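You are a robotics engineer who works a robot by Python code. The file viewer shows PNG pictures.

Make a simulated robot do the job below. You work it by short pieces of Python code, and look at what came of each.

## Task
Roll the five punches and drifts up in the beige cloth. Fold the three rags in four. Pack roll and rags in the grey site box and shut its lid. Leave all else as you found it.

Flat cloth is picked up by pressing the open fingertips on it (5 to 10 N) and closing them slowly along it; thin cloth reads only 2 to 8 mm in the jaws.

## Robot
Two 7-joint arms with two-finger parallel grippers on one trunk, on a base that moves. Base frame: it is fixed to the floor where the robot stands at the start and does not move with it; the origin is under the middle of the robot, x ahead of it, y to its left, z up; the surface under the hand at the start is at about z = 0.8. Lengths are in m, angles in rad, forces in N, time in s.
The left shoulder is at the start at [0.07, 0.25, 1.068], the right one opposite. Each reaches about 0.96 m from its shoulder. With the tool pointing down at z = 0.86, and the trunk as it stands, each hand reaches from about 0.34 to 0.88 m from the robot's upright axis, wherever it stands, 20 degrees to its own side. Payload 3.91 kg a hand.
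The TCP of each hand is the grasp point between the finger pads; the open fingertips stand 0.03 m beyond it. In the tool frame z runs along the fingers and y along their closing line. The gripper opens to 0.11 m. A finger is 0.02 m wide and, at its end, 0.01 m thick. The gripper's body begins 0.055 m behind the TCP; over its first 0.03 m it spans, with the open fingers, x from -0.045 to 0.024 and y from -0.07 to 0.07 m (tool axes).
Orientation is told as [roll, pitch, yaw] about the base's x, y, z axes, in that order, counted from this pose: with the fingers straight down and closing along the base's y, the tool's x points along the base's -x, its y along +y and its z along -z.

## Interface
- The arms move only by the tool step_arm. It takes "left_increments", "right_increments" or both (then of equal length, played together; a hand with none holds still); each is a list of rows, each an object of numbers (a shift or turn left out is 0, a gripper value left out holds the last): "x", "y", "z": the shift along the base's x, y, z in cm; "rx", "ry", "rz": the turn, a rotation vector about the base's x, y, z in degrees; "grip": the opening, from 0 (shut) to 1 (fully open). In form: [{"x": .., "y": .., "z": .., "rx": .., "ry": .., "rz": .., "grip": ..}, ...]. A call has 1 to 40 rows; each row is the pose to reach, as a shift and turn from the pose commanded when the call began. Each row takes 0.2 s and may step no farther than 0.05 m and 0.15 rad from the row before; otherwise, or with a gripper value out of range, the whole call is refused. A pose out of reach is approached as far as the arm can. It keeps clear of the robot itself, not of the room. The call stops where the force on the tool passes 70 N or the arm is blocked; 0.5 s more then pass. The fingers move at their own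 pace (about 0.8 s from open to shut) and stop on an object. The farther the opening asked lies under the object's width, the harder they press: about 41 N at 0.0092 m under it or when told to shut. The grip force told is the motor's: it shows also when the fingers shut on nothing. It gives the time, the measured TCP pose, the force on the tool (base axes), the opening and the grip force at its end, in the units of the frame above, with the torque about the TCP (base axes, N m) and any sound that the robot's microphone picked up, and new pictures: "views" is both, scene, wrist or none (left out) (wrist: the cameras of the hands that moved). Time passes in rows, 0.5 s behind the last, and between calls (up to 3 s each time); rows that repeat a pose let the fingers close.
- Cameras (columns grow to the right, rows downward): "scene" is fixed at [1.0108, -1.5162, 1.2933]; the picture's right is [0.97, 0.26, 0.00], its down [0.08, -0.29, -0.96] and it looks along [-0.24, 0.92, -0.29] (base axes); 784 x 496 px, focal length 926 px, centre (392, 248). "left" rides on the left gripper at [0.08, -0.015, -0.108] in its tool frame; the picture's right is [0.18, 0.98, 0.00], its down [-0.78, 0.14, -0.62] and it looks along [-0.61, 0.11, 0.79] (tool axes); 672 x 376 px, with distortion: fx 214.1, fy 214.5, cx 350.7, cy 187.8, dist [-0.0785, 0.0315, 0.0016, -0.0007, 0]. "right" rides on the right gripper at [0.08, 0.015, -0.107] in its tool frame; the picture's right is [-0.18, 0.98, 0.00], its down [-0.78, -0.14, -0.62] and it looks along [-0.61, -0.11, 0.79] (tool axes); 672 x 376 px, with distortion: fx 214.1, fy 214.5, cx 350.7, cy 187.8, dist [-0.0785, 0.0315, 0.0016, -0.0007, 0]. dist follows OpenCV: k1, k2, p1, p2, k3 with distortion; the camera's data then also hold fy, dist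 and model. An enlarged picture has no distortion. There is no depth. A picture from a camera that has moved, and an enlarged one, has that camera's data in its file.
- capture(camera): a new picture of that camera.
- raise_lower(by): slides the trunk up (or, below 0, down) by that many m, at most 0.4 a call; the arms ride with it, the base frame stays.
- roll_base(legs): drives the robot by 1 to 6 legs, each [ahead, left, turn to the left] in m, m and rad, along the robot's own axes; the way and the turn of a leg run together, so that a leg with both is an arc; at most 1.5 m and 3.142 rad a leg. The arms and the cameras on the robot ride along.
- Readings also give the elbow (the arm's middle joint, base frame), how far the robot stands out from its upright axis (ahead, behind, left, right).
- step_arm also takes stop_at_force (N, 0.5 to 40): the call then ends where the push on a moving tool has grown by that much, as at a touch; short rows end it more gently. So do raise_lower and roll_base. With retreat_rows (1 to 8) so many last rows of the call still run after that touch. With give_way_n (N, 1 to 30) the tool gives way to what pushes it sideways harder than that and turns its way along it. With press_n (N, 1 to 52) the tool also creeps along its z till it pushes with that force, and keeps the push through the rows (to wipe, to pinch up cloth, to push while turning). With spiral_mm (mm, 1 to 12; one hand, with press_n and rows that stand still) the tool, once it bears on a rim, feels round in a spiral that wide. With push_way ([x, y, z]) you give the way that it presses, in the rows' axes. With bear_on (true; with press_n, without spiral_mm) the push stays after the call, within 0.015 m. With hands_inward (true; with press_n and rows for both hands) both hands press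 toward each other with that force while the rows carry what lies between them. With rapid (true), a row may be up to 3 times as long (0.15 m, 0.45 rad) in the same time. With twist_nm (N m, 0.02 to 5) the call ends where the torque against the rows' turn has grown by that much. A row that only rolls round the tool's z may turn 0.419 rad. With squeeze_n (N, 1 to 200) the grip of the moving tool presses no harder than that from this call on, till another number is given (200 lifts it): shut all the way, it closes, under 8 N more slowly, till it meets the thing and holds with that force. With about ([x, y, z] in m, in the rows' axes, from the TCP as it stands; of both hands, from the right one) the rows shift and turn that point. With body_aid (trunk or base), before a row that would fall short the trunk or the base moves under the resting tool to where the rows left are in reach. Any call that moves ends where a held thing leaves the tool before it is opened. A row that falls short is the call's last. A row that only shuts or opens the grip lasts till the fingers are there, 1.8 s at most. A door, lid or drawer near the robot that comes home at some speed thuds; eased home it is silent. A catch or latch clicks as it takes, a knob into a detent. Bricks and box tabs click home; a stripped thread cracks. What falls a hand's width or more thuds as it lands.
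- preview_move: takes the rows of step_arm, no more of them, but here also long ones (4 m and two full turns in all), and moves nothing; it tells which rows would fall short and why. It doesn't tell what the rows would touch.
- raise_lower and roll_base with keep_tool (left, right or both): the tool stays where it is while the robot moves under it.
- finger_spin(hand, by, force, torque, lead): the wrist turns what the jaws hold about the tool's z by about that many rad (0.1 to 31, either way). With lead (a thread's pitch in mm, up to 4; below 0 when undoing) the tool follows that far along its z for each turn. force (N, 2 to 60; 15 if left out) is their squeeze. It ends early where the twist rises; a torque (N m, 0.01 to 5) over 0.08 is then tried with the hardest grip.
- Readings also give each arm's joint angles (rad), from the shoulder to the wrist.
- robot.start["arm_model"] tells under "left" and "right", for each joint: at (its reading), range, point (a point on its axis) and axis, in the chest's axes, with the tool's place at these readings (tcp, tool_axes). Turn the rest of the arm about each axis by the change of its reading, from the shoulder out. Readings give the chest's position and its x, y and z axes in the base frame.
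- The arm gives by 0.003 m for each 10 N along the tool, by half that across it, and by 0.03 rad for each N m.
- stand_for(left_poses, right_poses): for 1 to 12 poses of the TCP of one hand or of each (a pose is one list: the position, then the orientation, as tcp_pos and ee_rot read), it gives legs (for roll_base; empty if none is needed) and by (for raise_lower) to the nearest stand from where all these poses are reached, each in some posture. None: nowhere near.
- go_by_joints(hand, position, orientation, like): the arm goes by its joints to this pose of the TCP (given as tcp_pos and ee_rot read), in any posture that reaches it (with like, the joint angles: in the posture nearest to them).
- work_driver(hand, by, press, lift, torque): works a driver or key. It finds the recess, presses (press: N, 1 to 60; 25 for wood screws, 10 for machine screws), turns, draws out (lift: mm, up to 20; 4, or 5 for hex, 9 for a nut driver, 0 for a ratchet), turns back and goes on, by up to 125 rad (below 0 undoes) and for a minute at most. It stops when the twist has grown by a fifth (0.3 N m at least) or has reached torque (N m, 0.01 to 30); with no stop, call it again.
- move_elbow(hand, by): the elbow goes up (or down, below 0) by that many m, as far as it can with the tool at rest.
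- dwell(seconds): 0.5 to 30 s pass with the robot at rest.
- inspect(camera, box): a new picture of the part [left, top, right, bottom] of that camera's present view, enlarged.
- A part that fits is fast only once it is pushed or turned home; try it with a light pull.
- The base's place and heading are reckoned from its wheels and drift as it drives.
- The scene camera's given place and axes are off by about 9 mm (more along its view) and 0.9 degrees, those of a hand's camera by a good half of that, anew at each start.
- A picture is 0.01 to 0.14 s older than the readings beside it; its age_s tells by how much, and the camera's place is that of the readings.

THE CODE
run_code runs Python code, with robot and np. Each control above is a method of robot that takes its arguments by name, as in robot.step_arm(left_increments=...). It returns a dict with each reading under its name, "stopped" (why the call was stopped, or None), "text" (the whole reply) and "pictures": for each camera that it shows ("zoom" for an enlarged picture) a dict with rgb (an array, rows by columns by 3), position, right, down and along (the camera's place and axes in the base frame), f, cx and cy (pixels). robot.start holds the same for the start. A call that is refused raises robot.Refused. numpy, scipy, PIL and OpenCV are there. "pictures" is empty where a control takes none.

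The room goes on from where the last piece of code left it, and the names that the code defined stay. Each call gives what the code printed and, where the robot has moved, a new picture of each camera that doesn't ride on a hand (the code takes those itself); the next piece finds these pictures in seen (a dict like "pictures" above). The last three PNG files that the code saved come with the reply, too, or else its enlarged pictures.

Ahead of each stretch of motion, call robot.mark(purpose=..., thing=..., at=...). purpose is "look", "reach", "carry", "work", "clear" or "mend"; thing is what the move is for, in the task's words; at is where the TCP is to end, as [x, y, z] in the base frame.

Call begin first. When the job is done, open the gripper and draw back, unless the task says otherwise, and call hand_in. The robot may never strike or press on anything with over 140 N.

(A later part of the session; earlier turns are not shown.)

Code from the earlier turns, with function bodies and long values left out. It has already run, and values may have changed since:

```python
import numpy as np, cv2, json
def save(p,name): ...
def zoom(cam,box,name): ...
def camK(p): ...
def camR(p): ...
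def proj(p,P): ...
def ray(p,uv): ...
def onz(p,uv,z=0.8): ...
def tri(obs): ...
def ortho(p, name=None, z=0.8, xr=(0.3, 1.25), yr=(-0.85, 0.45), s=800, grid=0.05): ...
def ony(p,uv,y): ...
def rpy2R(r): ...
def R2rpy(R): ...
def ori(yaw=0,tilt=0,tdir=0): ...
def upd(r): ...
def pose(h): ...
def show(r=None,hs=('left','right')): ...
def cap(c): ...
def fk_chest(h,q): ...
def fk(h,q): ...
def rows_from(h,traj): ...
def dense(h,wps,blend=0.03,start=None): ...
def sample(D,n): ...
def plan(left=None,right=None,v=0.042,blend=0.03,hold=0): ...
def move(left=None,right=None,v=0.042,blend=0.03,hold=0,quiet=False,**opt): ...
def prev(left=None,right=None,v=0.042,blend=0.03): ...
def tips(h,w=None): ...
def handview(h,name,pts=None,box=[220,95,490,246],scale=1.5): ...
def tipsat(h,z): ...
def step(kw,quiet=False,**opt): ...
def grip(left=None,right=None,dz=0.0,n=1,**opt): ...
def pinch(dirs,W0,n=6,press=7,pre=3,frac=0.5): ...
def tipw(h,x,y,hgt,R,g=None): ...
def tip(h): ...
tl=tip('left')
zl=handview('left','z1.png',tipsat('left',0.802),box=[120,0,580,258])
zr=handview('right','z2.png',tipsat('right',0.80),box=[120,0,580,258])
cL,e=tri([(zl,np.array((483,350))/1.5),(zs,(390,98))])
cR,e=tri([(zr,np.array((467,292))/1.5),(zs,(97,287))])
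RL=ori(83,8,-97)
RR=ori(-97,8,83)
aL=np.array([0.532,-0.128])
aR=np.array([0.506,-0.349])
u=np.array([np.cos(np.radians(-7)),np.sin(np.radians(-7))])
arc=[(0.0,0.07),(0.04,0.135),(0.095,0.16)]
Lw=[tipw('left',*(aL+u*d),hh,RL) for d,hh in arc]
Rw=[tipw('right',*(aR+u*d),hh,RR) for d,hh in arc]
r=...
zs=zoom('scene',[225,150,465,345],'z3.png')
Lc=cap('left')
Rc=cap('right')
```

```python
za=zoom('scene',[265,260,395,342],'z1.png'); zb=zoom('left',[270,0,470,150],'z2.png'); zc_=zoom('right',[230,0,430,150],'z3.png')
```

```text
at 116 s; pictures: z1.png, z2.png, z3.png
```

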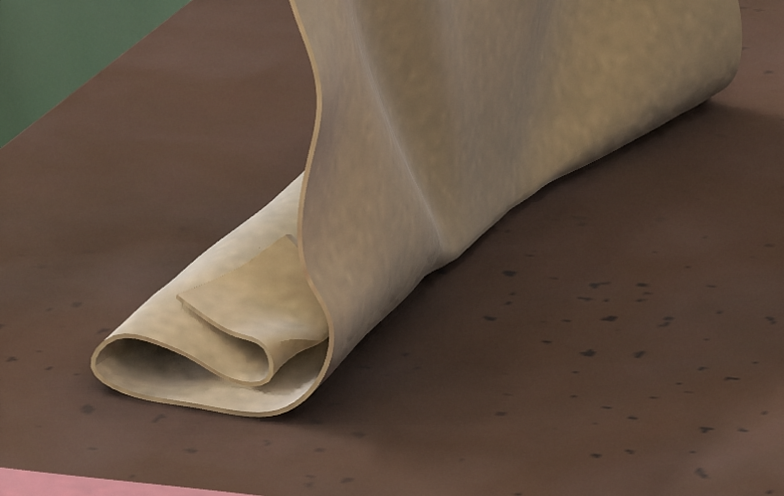

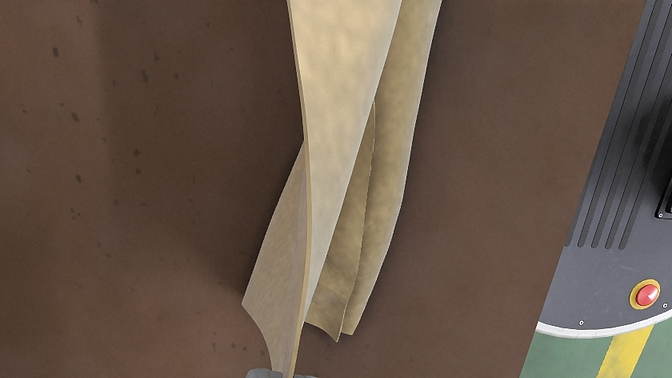

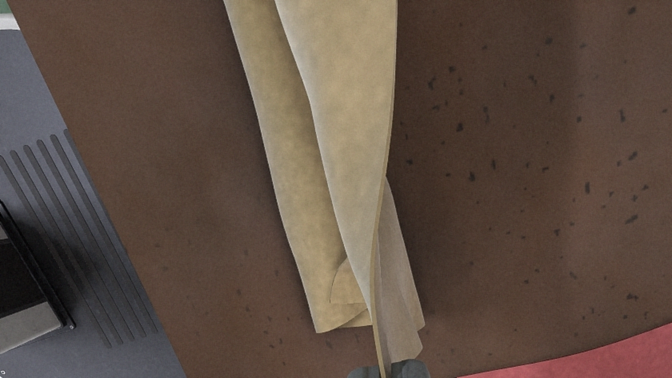

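```python
tl,tr=tip('left'),tip('right'); print(tl,tr)
vv=np.array([-u[1],u[0]])
arc=[(-0.043,0.158),(-0.093,0.139),(-0.133,0.099),(-0.151,0.056),(-0.155,0.016)]
Lw=[tipw('left',*(tl[:2]+u*d+vv*0.003),hh,RL) for d,hh in arc]; Rw=[tipw('right',*(tr[:2]+u*d-vv*0.003),hh,RR) for d,hh in arc]
t=robot.preview_move(**plan(Lw,Rw,0.022,0.02))['text']; print(t)
assert 'every row' in t
robot.mark(purpose='work',thing='beige cloth, long end round the punches',at=Lw[-1][0].tolist())
r=move(Lw,Rw,v=0.022,blend=0.02)
zs=zoom('scene',[195,235,395,360],'z3.png'); zb=zoom('left',[120,0,480,200],'z1.png'); zc_=zoom('right',[220,0,580,200],'z2.png')
```

```text
[ 0.6265 -0.1399  0.16  ] [ 0.5999 -0.361   0.1605]
every row is in reach
t 118.8 stopped: None
  left pos [0.4731, -0.1137, 0.8474] rot [-0.1  7.8 82.9] F [0.4, 0.2, 0.2] w 0.0019 gf 40.7 q [1.827, 0.852, -1.963, 2.431, -1.593, 1.18, -0.147]
  right pos [0.4457, -0.3489, 0.8438] rot [ -0.1   7.9 -96.9] F [0.2, 0.3, -0.1] w 0.0019 gf 41.6 q [1.744, 0.595, -1.866, 2.438, -1.684, 1.206, 0.394]
at 119 s; pictures: scene, z3.png, z1.png, z2.png
```

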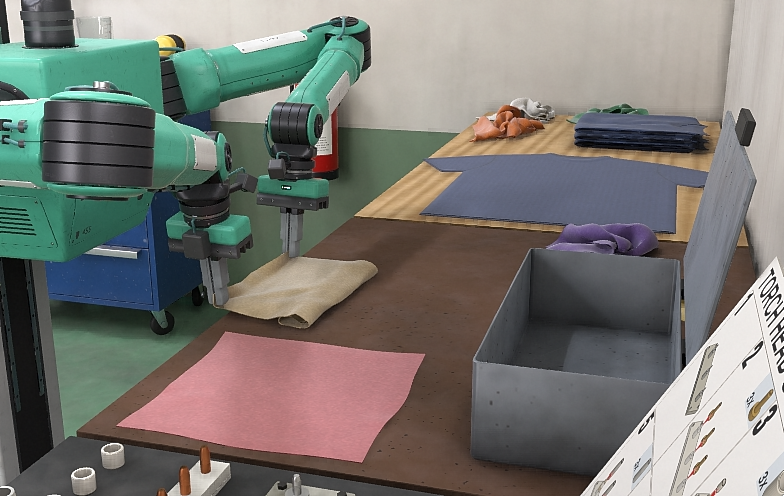

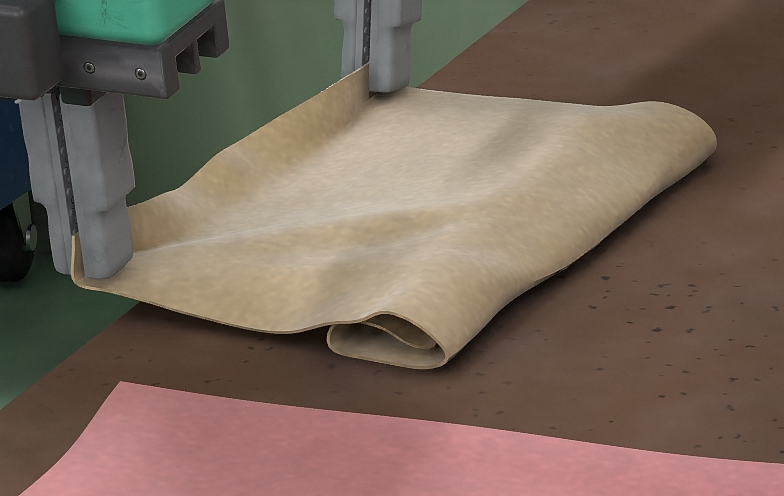

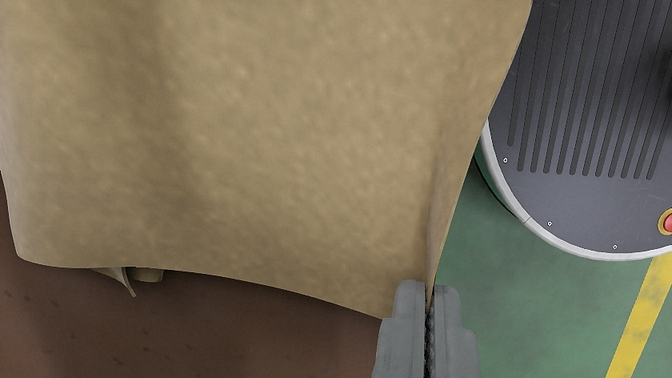

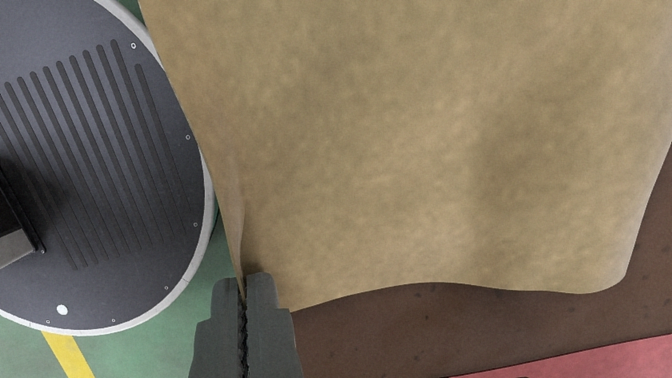

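```python
tl,tr=tip('left'),tip('right')
r=move([tipw('left',*(tl[:2]-u*0.009),0.008,RL)],[tipw('right',*(tr[:2]-u*0.002),0.008,RR)],v=0.01)
robot.mark(purpose='clear',thing='beige cloth, long end',at=[0.47,-0.12,0.89])
r=grip(0.022,0.022,n=1)
tl,tr=tip('left'),tip('right')
robot.mark(purpose='reach',thing='the roll',at=[0.587,-0.238,0.835])
r=move([tipw('left',tl[0],tl[1],0.055,RL,0.022),tipw('left',0.56,-0.17,0.08,ori(82),0.07),tipw('left',0.587,-0.238,0.07,ori(82),0.075)],[tipw('right',tr[0],tr[1],0.055,RR,0.022),tipw('right',0.56,-0.58,0.13,ori(-80),0.03)],blend=0.02)
zw=robot.inspect(camera='left',box=[60,0,640,324])['pictures']['zoom']
ortho(zw,'oL.png',z=0.815,xr=(0.42,0.70),yr=(-0.40,-0.05),s=2400,grid=0.02);
zs=zoom('scene',[205,235,405,360],'z3.png')
```

```text
t 119.8 stopped: None
  left pos [0.465, -0.1126, 0.84] rot [ 0.3  8.1 83.4] F [0.8, 0.0, 0.0] w 0.0019 gf 40.9 q [1.81, 0.857, -1.974, 2.447, -1.62, 1.171, -0.124]
  right pos [0.4434, -0.3478, 0.836] rot [  0.3   8.1 -97.3] F [0.1, 0.3, -0.2] w 0.0019 gf 40.9 q [1.737, 0.583, -1.892, 2.443, -1.726, 1.19, 0.426]
t 120.5 stopped: None
  left pos [0.4649, -0.1123, 0.8396] rot [ 0.4  8.1 83.4] F [0.2, 0.4, 0.2] w 0.0217 gf 0.1 q [1.808, 0.859, -1.974, 2.447, -1.621, 1.169, -0.126]
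  right pos [0.4435, -0.3487, 0.8363] rot [  0.2   8.1 -97.4] F [-0.1, 0.2, -0.4] w 0.0217 gf 0.0 q [1.738, 0.586, -1.892, 2.445, -1.723, 1.19, 0.422]
t 123.8 stopped: None
  left pos [0.5862, -0.2381, 0.9025] rot [-0.3  0.  81.7] F [0.1, 0.3, 0.0] w 0.075 gf 0.0 q [1.887, 0.405, -1.852, 1.963, -1.363, 1.323, -0.222]
  right pos [0.5603, -0.5794, 0.9571] rot [ -0.1   0.1 -79.9] F [0.0, 0.3, -0.3] w 0.0298 gf 0.0 q [1.97, 1.159, -1.796, 2.173, -1.363, 1.599, -0.75]
at 124 s; pictures: scene, oL.png, z3.png
```

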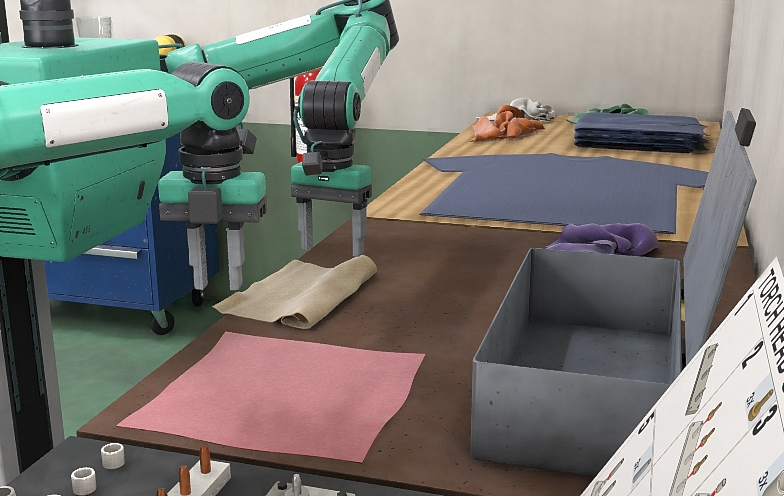

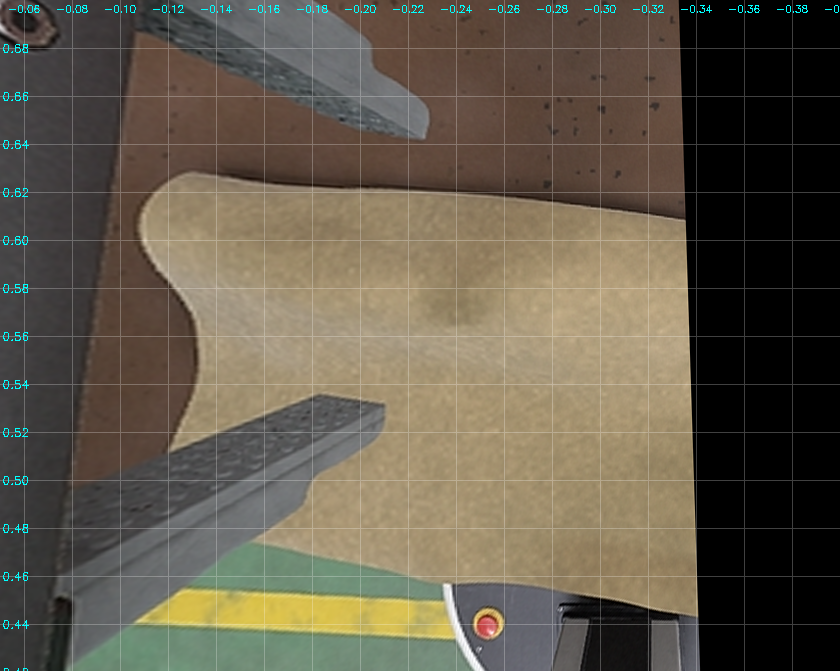

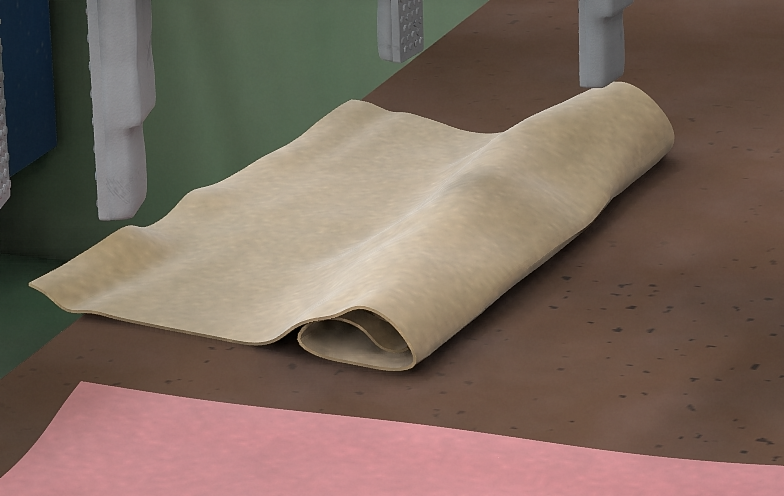

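```python
r=move(left=[tipw('left',0.590,-0.240,0.002,ori(84),0.075)],v=0.025)
robot.mark(purpose='work',thing='the roll',at=[0.59,-0.24,0.834])
r=step({'left_increments':[dict(grip=0.0)]*5})
zs=zoom('scene',[205,235,405,360],'z3.png'); zl=handview('left','z1.png',None,box=[120,0,580,258])
```

```text
t 125.4 stopped: None
  left pos [0.5901, -0.2395, 0.8339] rot [ 0.   0.1 84. ] F [0.4, 0.4, 0.3] w 0.075 gf 0.0 q [1.789, 0.379, -1.934, 1.943, -1.48, 1.236, -0.161]
t 127.4 stopped: None
  left pos [0.5904, -0.2394, 0.8335] rot [ 0.5  0.1 84. ] F [-0.9, 0.1, 0.0] w 0.0257 gf 36.8 q [1.785, 0.379, -1.932, 1.937, -1.473, 1.239, -0.169]
at 127 s; pictures: scene, z3.png, z1.png
```

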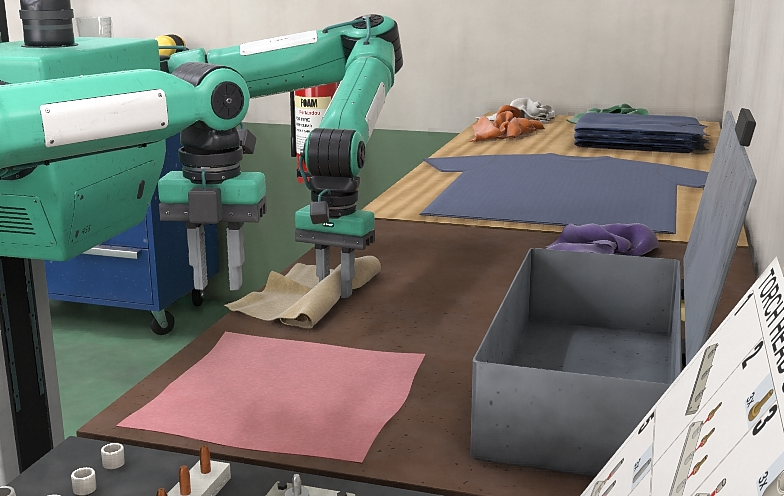

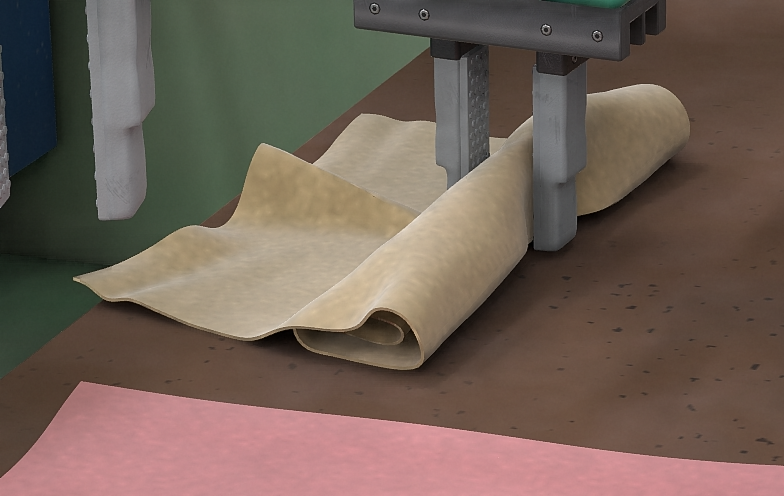

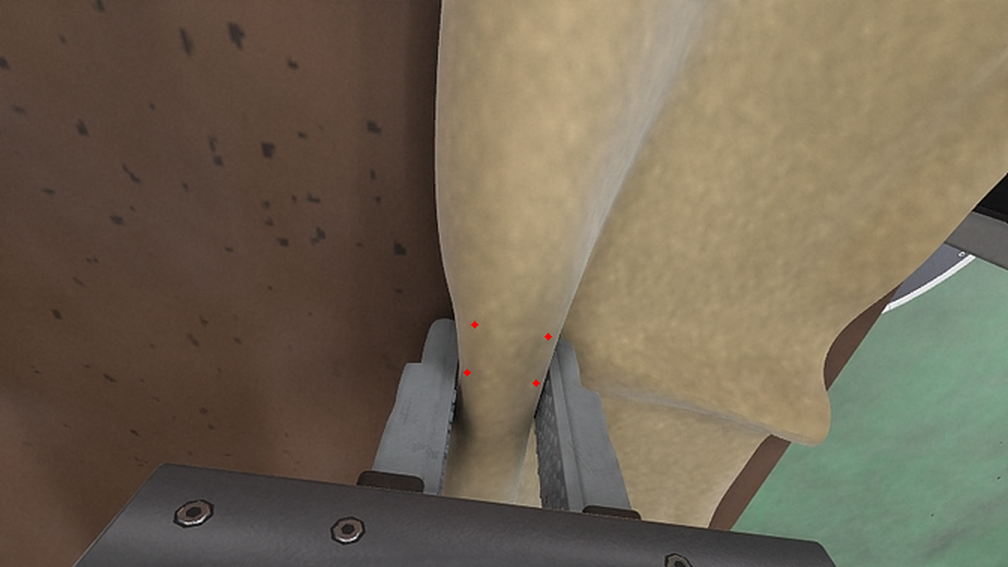

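```python
robot.mark(purpose='carry',thing='the roll',at=[0.60,-0.24,0.86])
r=move(left=[tipw('left',0.595,-0.240,0.022,ori(84))],v=0.012)
print(r['left_moment'])
r=upd(robot.dwell(seconds=2)); show(r,['left']); print(r['left_moment'])
zs=zoom('scene',[205,225,405,350],'z3.png')
```

```text
t 128.6 stopped: None
  left pos [0.5956, -0.2402, 0.8545] rot [-0.3  0.1 84. ] F [0.1, 0.1, -5.0] w 0.0257 gf 37.4 q [1.813, 0.386, -1.906, 1.936, -1.449, 1.264, -0.178]
[0.01, -0.01, 0.0]
t 130.7 stopped: None
  left pos [0.5955, -0.2402, 0.8544] rot [-0.3  0.1 84. ] F [0.2, 0.2, -5.1] w 0.0254 gf 37.2 q [1.813, 0.386, -1.906, 1.936, -1.45, 1.262, -0.178]
[-0.01, 0.01, 0.0]
at 131 s; pictures: scene, z3.png
```

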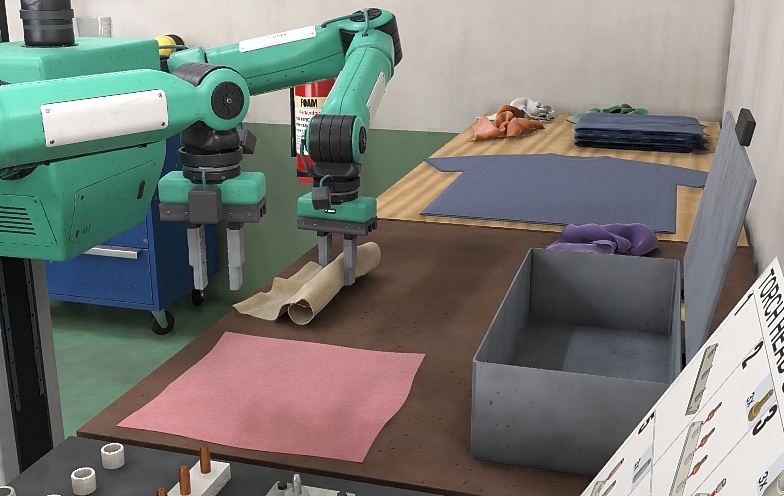

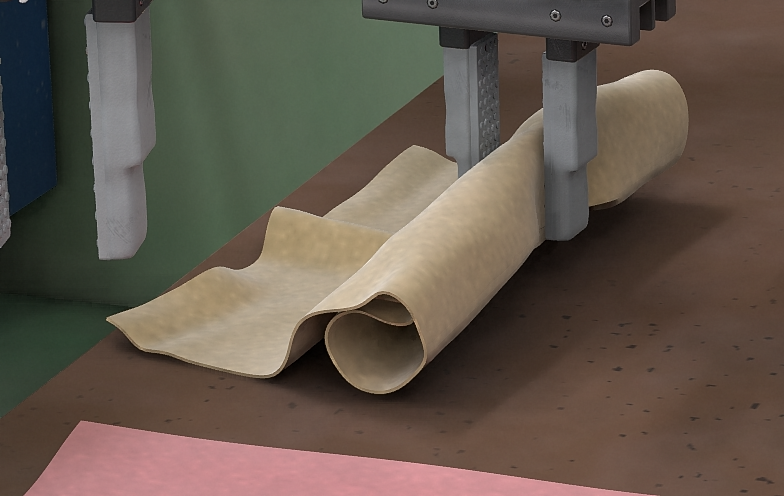

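```python
robot.mark(purpose='carry',thing='the roll',at=[0.67,0.04,0.955])
r=move(left=[tipw('left',0.625,-0.21,0.085,ori(85)),tipw('left',0.67,0.04,0.118,ori(88))],v=0.025)
zs=zoom('scene',[300,130,520,280],'z3.png')
```

```text
t 134.8 stopped: None
  left pos [0.6696, 0.0395, 0.9507] rot [-0.1 -0.1 88.1] F [0.5, 0.2, -4.9] w 0.0254 gf 36.9 q [1.984, 0.965, -1.916, 1.84, -1.353, 1.508, -0.773]
at 135 s; pictures: scene, z3.png
```

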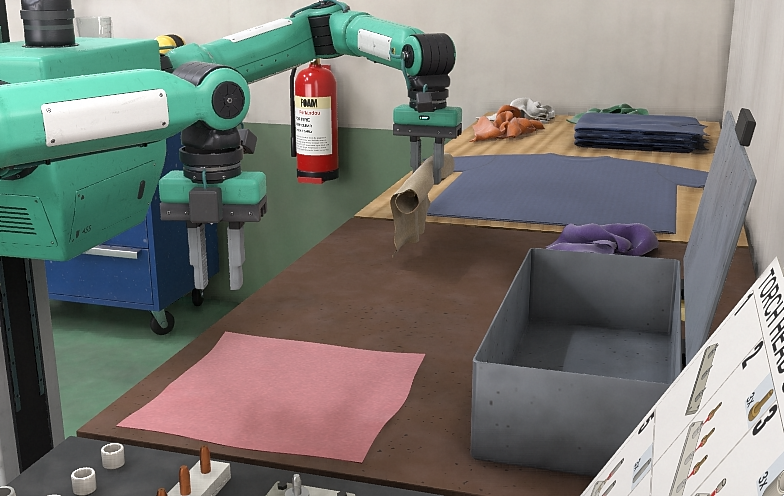

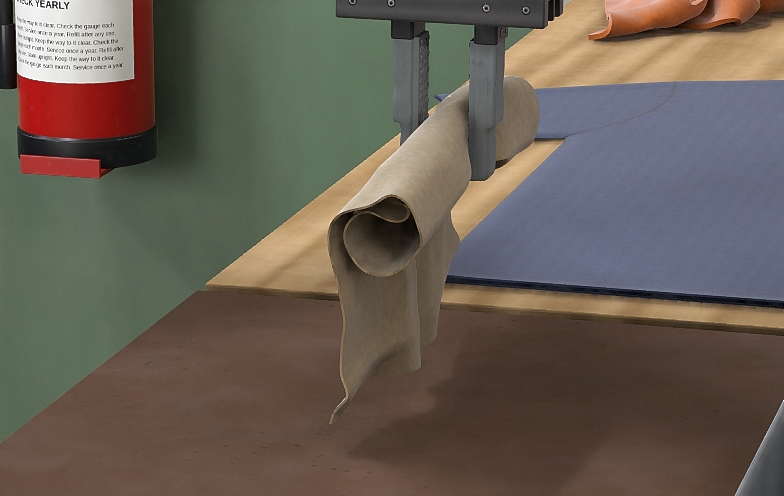

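```python
robot.mark(purpose='work',thing='the roll',at=[0.53,0.04,0.838])
r=move(left=[tipw('left',0.652,0.04,0.098,ori(88,-3)),tipw('left',0.60,0.04,0.06,ori(88,-7)),tipw('left',0.545,0.04,0.024,ori(88,-12))],v=0.016,blend=0.015)
zs=zoom('scene',[270,170,450,285],'z3.png'); zl=handview('left','z1.png',None,box=[120,0,580,258])
```

```text
t 137.8 stopped: None
  left pos [0.5506, 0.0399, 0.8555] rot [11.7  0.4 88.2] F [0.3, 0.5, -4.8] w 0.0254 gf 36.8 q [1.876, 1.1, -2.009, 2.108, -1.368, 1.475, -0.651]
at 138 s; pictures: scene, z3.png, z1.png
```

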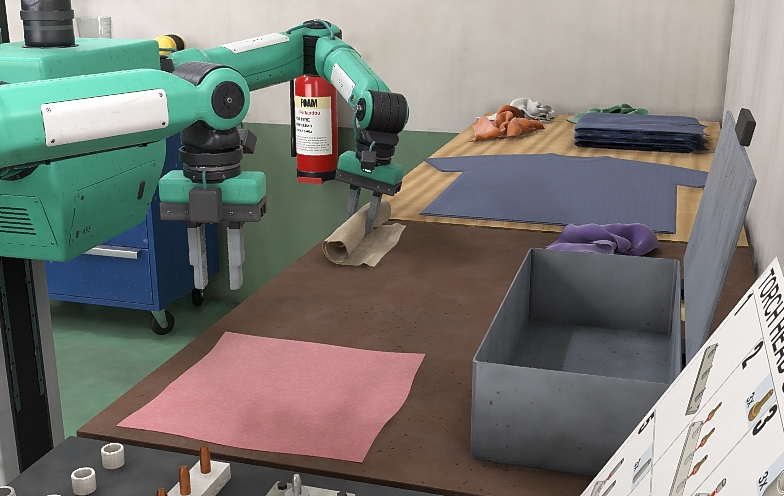

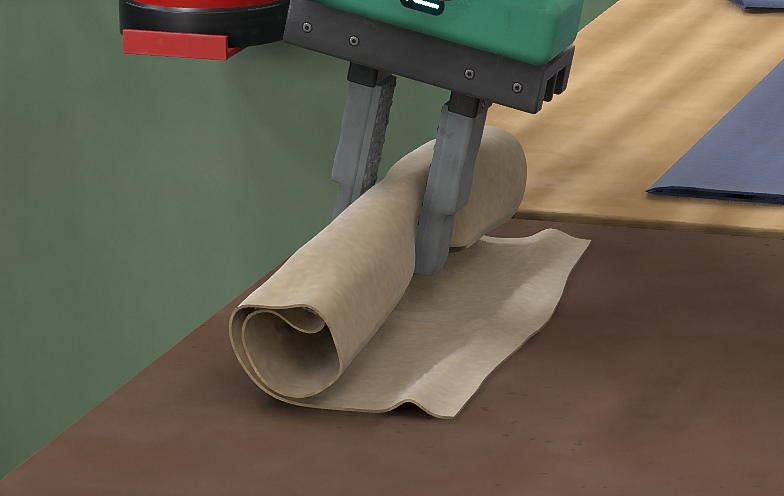

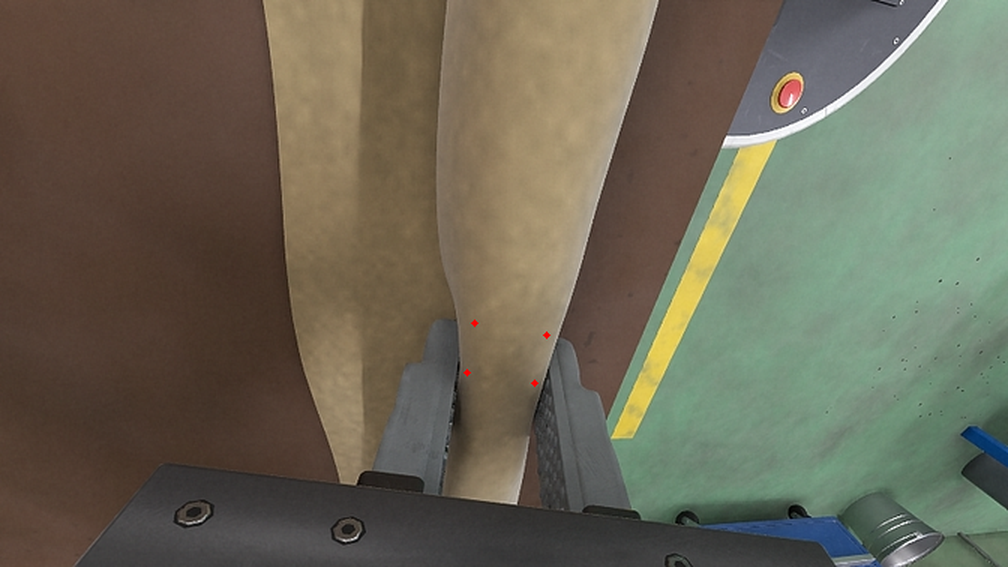

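```python
Lw=[tipw('left',0.525,0.04,0.016,ori(88,-22)),tipw('left',0.522,0.04,0.0175,ori(88,-40))]
t=robot.preview_move(**plan(Lw,None,0.014,0.01))['text']; print(t)
r=move(left=Lw,v=0.014,blend=0.01)
zs=zoom('scene',[270,170,450,285],'z2.png')
tl=tip('left'); print(tl)
if r['stopped'] is None and r['left_force'][2]<5:
    R40=ori(88,-40); tr_=[]
    c,s_=np.cos(np.radians(40)),np.sin(np.radians(40))
    near=np.array([tl[0]-0.0127*c,tl[2]+0.0127*s_])
    for k in range(1,8):
        d=0.03*k/7; w=0.0254+0.035*k/7
        n_=near+np.array([(1+s_)*d,c*d+0.001]); ctr=n_+w/2*np.array([c,-s_])
        p,R,_=tipw('left',ctr[0],0.04,ctr[1],R40); tr_.append((p,R,min(0.06,w+0.006)))
    robot.mark(purpose='work',thing='the roll',at=tr_[-1][0].tolist())
    r=step({'left_increments':rows_from('left',tr_)})
zs=zoom('scene',[270,170,450,285],'z3.png'); zl=handview('left','z1.png',None,box=[120,0,580,258])
```

```text
every row is in reach
t 141.0 stopped: None
  left pos [0.5414, 0.0397, 0.8422] rot [40.4  1.3 88.5] F [0.0, 0.8, -4.4] w 0.0257 gf 37.4 q [1.773, 0.948, -2.047, 1.85, -1.019, 1.716, -0.785]
[0.522  0.0397 0.0173]
t 142.8 stopped: None
  left pos [0.6037, 0.0395, 0.8552] rot [39.7  1.3 88.4] F [-0.2, 1.0, 0.5] w 0.0605 gf 0.0 q [1.765, 0.845, -2.019, 1.646, -0.998, 1.777, -0.874]
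at 143 s; pictures: scene, z2.png, z3.png, z1.png
```

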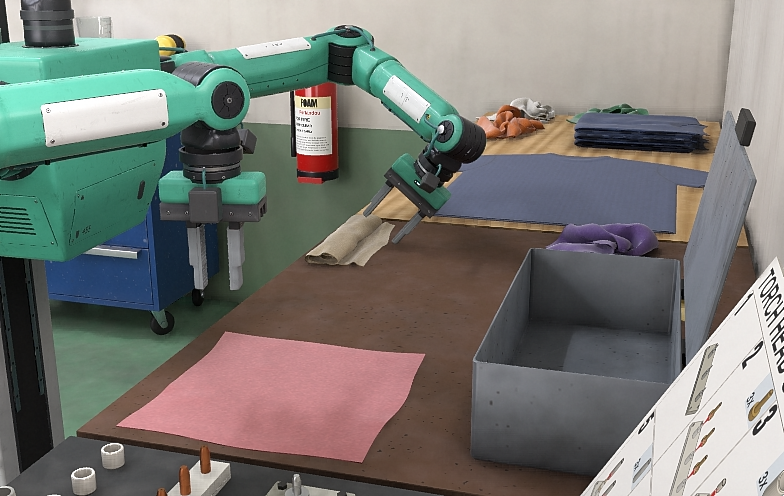

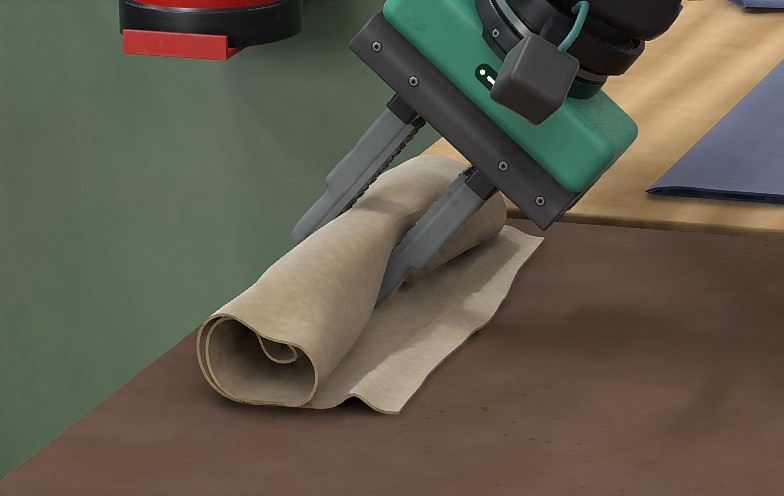

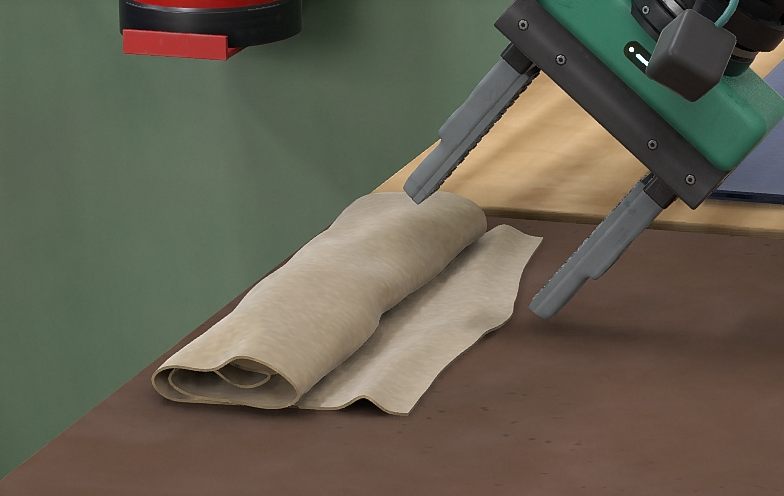

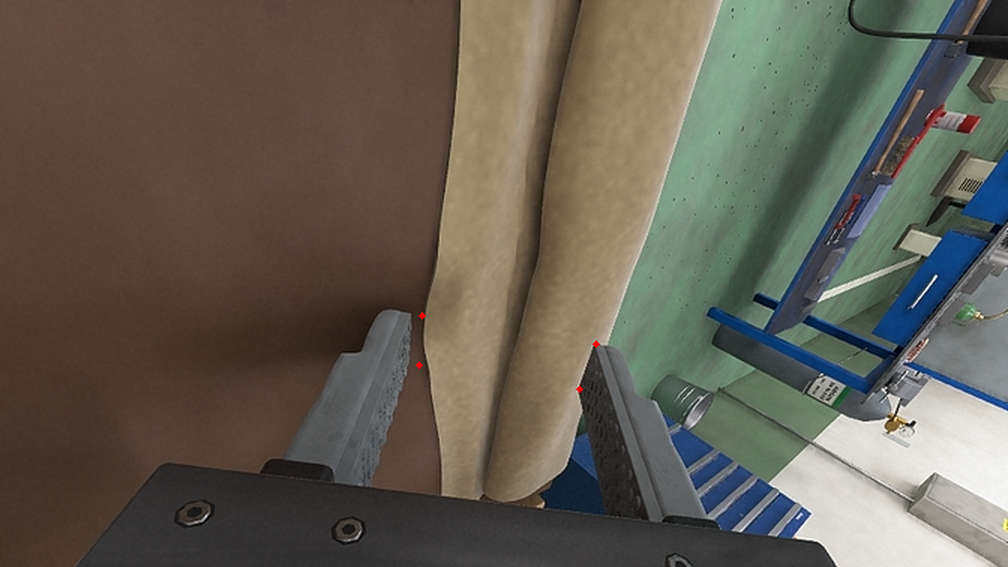

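```python
print(onz(zs,[(153,385),(303,398)],0.81),onz(zs,[(408,414),(543,238)],0.80))
robot.mark(purpose='reach',thing='the roll',at=[0.505,0.04,0.86])
r=move(left=[tipw('left',0.58,0.04,0.055,ori(88,-20),0.02),tipw('left',0.51,0.04,0.055,ori(88,0),0.004)],v=0.035,blend=0.02)
zw=robot.inspect(camera='left',box=[60,0,640,324])['pictures']['zoom']
ortho(zw,'oL.png',z=0.812,xr=(0.44,0.66),yr=(-0.10,0.22),s=2600,grid=0.02);
zs=zoom('scene',[280,190,430,285],'z3.png')
```

```text
[[ 0.4839 -0.103   0.81  ]
 [ 0.5463 -0.1037  0.81  ]] [[ 0.5829 -0.0833  0.8   ]
 [ 0.5699  0.1777  0.8   ]]
t 145.1 stopped: None
  left pos [0.5098, 0.0405, 0.887] rot [ 0.1 -0.2 88. ] F [0.4, 0.3, 0.2] w 0.0047 gf 0.1 q [1.957, 1.244, -1.97, 2.342, -1.51, 1.464, -0.532]
at 145 s; pictures: scene, oL.png, z3.png
```

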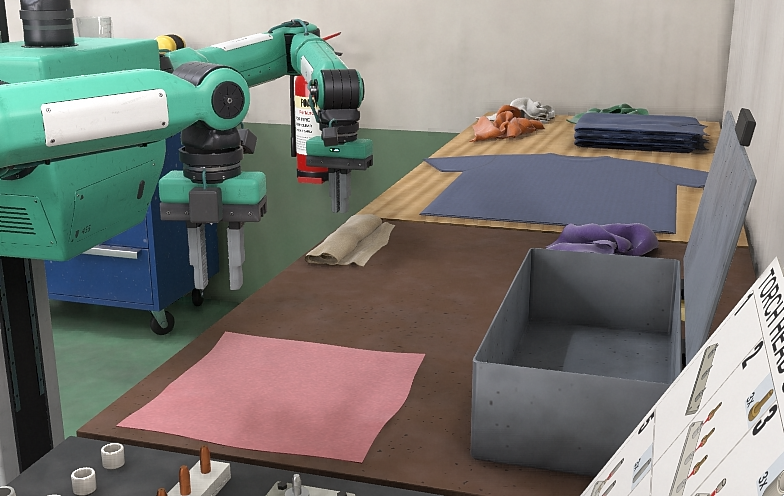

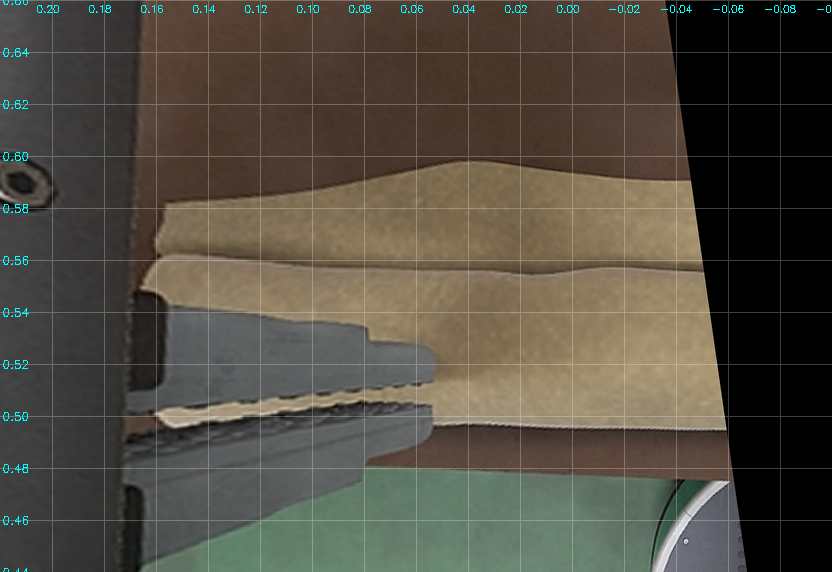

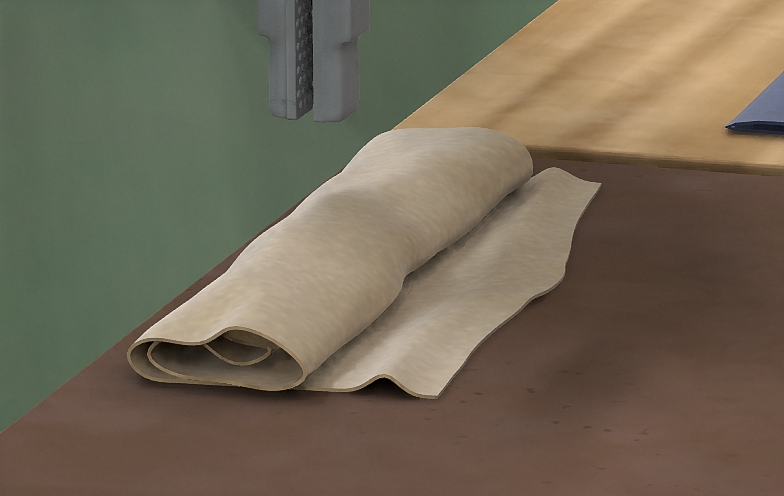

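```python
r=move(left=[tipw('left',0.508,0.04,0.034,ori(88,0))],v=0.02,quiet=True)
r=move(left=[tipw('left',0.508,0.04,0.008,ori(88,0))],v=0.003,stop_at_force=2.0)
print(tip('left'))
robot.mark(purpose='work',thing='the roll',at=[0.60,0.04,0.855])
rows=[dict()]*2+[dict(x=0.5*k,z=min(0.1*k,0.5)) for k in range(1,11)]
r=step({'left_increments':rows},press_n=3)
print(tip('left'))
zs=zoom('scene',[290,190,440,285],'z3.png')
```

```text
t 147.8 stopped: stopped in row 6 (left hand): the force on the tool changed by as much as was asked; the commanded pose now lies on the row's line, as far along as the tool got
  left pos [0.508, 0.04, 0.8578] rot [ 0.1  0.3 88. ] F [0.1, 0.6, 1.4] w 0.0047 gf 0.0 q [1.913, 1.243, -2.025, 2.346, -1.581, 1.398, -0.525]
[0.5079 0.0399 0.0257]
t 150.7 stopped: None
  left pos [0.5583, 0.04, 0.856] rot [ 0.1  0.3 87.9] F [0.4, 0.2, 0.2] w 0.004 gf 0.0 q [1.878, 1.157, -1.997, 2.201, -1.555, 1.379, -0.59]
[0.5582 0.0399 0.0239]
at 151 s; pictures: scene, z3.png
```

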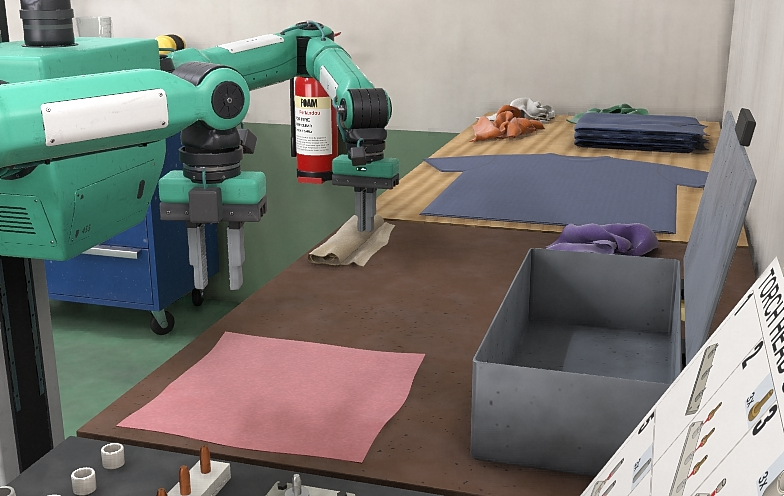

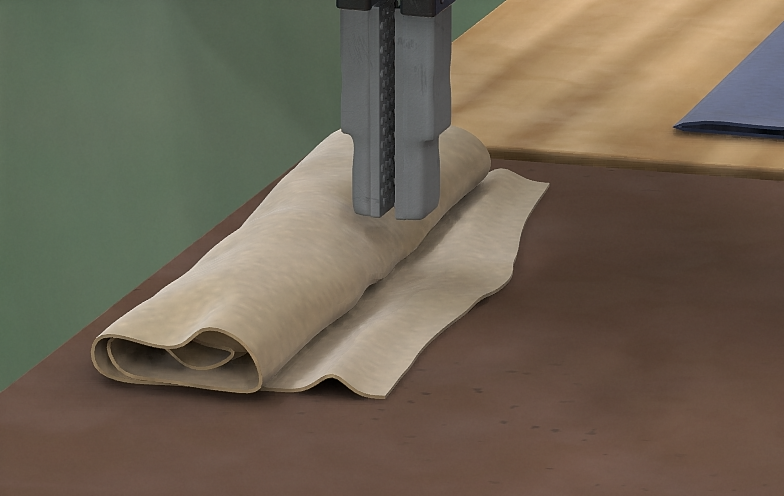

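```python
robot.mark(purpose='mend',thing='the roll',at=[0.514,0.04,0.855])
r=move(left=[tipw('left',0.55,0.04,0.04,ori(88,0)),tipw('left',0.516,0.04,0.04,ori(88,0)),tipw('left',0.514,0.04,0.024,ori(88,0))],v=0.025,blend=0.008,quiet=True)
robot.mark(purpose='work',thing='the roll',at=[0.61,0.04,0.85])
rows=[dict()]*4+[dict(x=0.5*k) for k in range(1,13)]
r=step({'left_increments':rows},press_n=6)
print(tip('left'))
zs=zoom('scene',[290,190,440,285],'z3.png')
```

```text
t 156.2 stopped: None
  left pos [0.5746, 0.0399, 0.8465] rot [-0.1 -0.3 87.9] F [-1.5, 0.4, 4.5] w 0.0043 gf 0.8 q [1.822, 1.129, -1.962, 2.152, -1.578, 1.379, -0.602]
[0.5747 0.04   0.0144]
at 156 s; pictures: scene, z3.png
```

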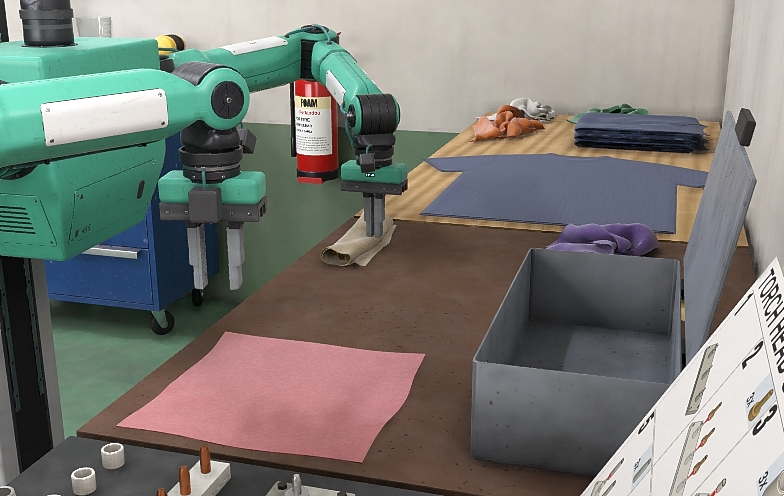

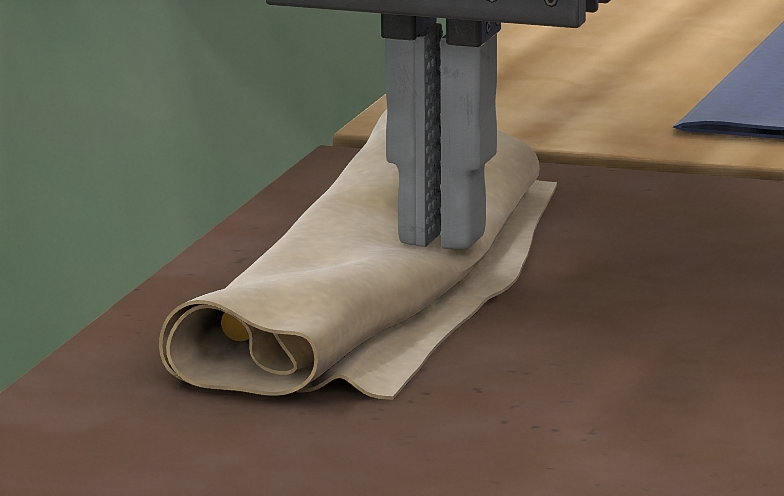

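```python
r=move(left=[tipw('left',0.575,0.04,0.047,ori(88,0)),tipw('left',0.545,0.04,0.047,ori(88,0))],v=0.025,blend=0.008,quiet=True)
zw=robot.inspect(camera='left',box=[60,0,640,324])['pictures']['zoom']
ortho(zw,'oL.png',z=0.812,xr=(0.46,0.66),yr=(-0.10,0.22),s=2600,grid=0.02);
zs=zoom('scene',[290,190,440,285],'z3.png')
```

```text
at 158 s; pictures: scene, oL.png, z3.png
```

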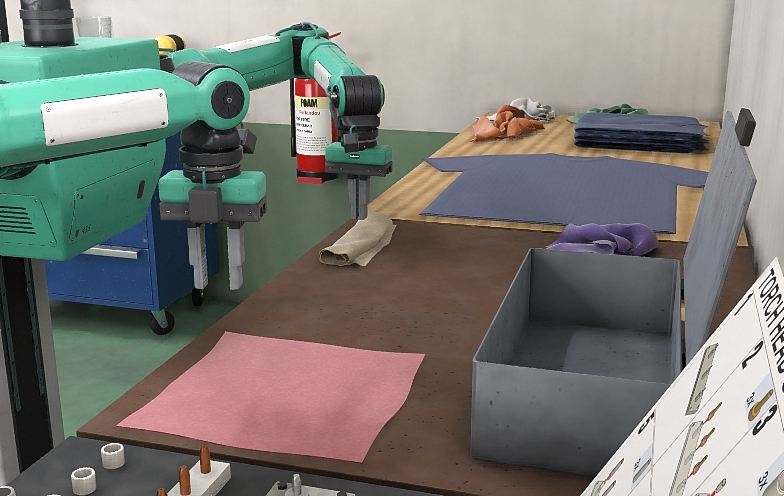

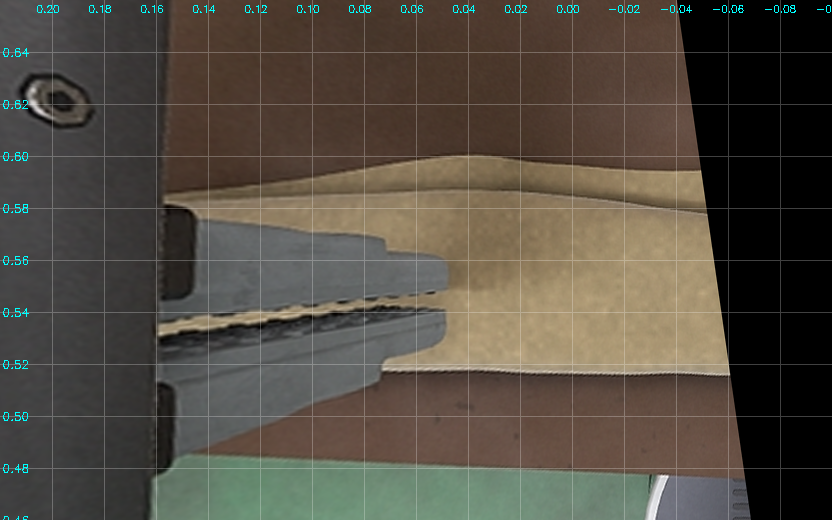

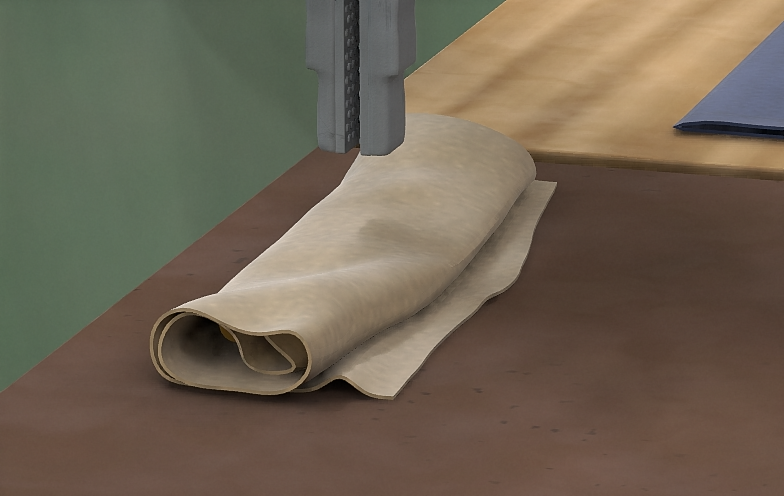

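```python
r=move(left=[tipw('left',0.531,0.035,0.038,ori(88,0)),tipw('left',0.530,0.035,0.023,ori(88,0))],v=0.02,blend=0.005,quiet=True)
robot.mark(purpose='work',thing='the roll',at=[0.605,0.035,0.85])
rows=[dict()]*3+[dict(x=0.5*k) for k in range(1,16)]
r=step({'left_increments':rows},press_n=6)
print(tip('left'))
zs=zoom('scene',[300,190,450,285],'z3.png')
```

```text
t 162.7 stopped: None
  left pos [0.6046, 0.0337, 0.8468] rot [ 0.4 -0.2 88.4] F [-2.6, -0.3, 7.4] w 0.004 gf 0.0 q [1.792, 1.066, -1.93, 2.056, -1.55, 1.381, -0.63]
[0.6044 0.0338 0.0147]
at 163 s; pictures: scene, z3.png
```

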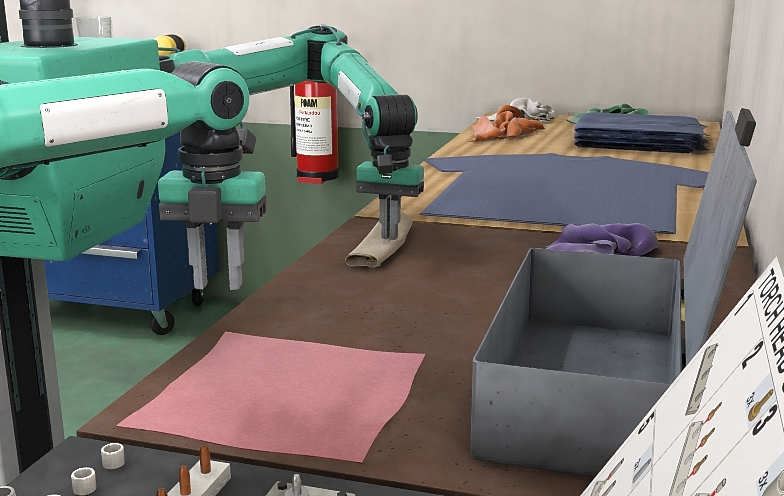

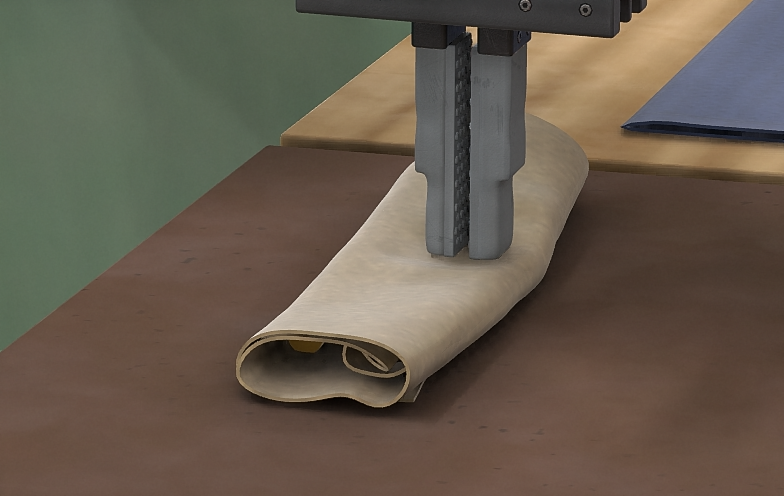

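```python
robot.mark(purpose='reach',thing='pink rag',at=[0.752,-0.44,0.833])
W0=0.026
tl=tip('left')
Lw=[tipw('left',tl[0],tl[1],0.06,ori(88),0.004),tipw('left',0.70,-0.25,0.10,ori(88),W0),tipw('left',0.752,-0.44,0.04,ori(88),W0)]
Rw=[tipw('right',0.74,-0.69,0.09,ori(-90),W0),tipw('right',0.745,-0.695,0.04,ori(-91),W0)]
t=robot.preview_move(**plan(Lw,Rw))['text']; print(t)
assert 'every row' in t
r=move(Lw,Rw)
zl=handview('left','z1.png',tipsat('left',0.802),box=[200,40,500,208]); zr=handview('right','z2.png',tipsat('right',0.80),box=[200,40,500,208])
zs=zoom('scene',[300,190,450,285],'z3.png')
```

```text
every row is in reach
t 167.4 stopped: None
  left pos [0.7519, -0.4388, 0.8698] rot [-0.4 -0.2 87.9] F [0.2, 0.3, 0.1] w 0.026 gf 0.0 q [1.662, -0.199, -1.768, 0.922, -1.379, 1.45, -0.504]
  right pos [0.7446, -0.6958, 0.8679] rot [ -0.3   0.1 -90.8] F [0.1, 0.5, -0.2] w 0.0257 gf 0.1 q [1.745, 0.993, -1.85, 1.491, -1.466, 1.447, -1.082]
at 167 s; pictures: scene, z1.png, z2.png, z3.png
```

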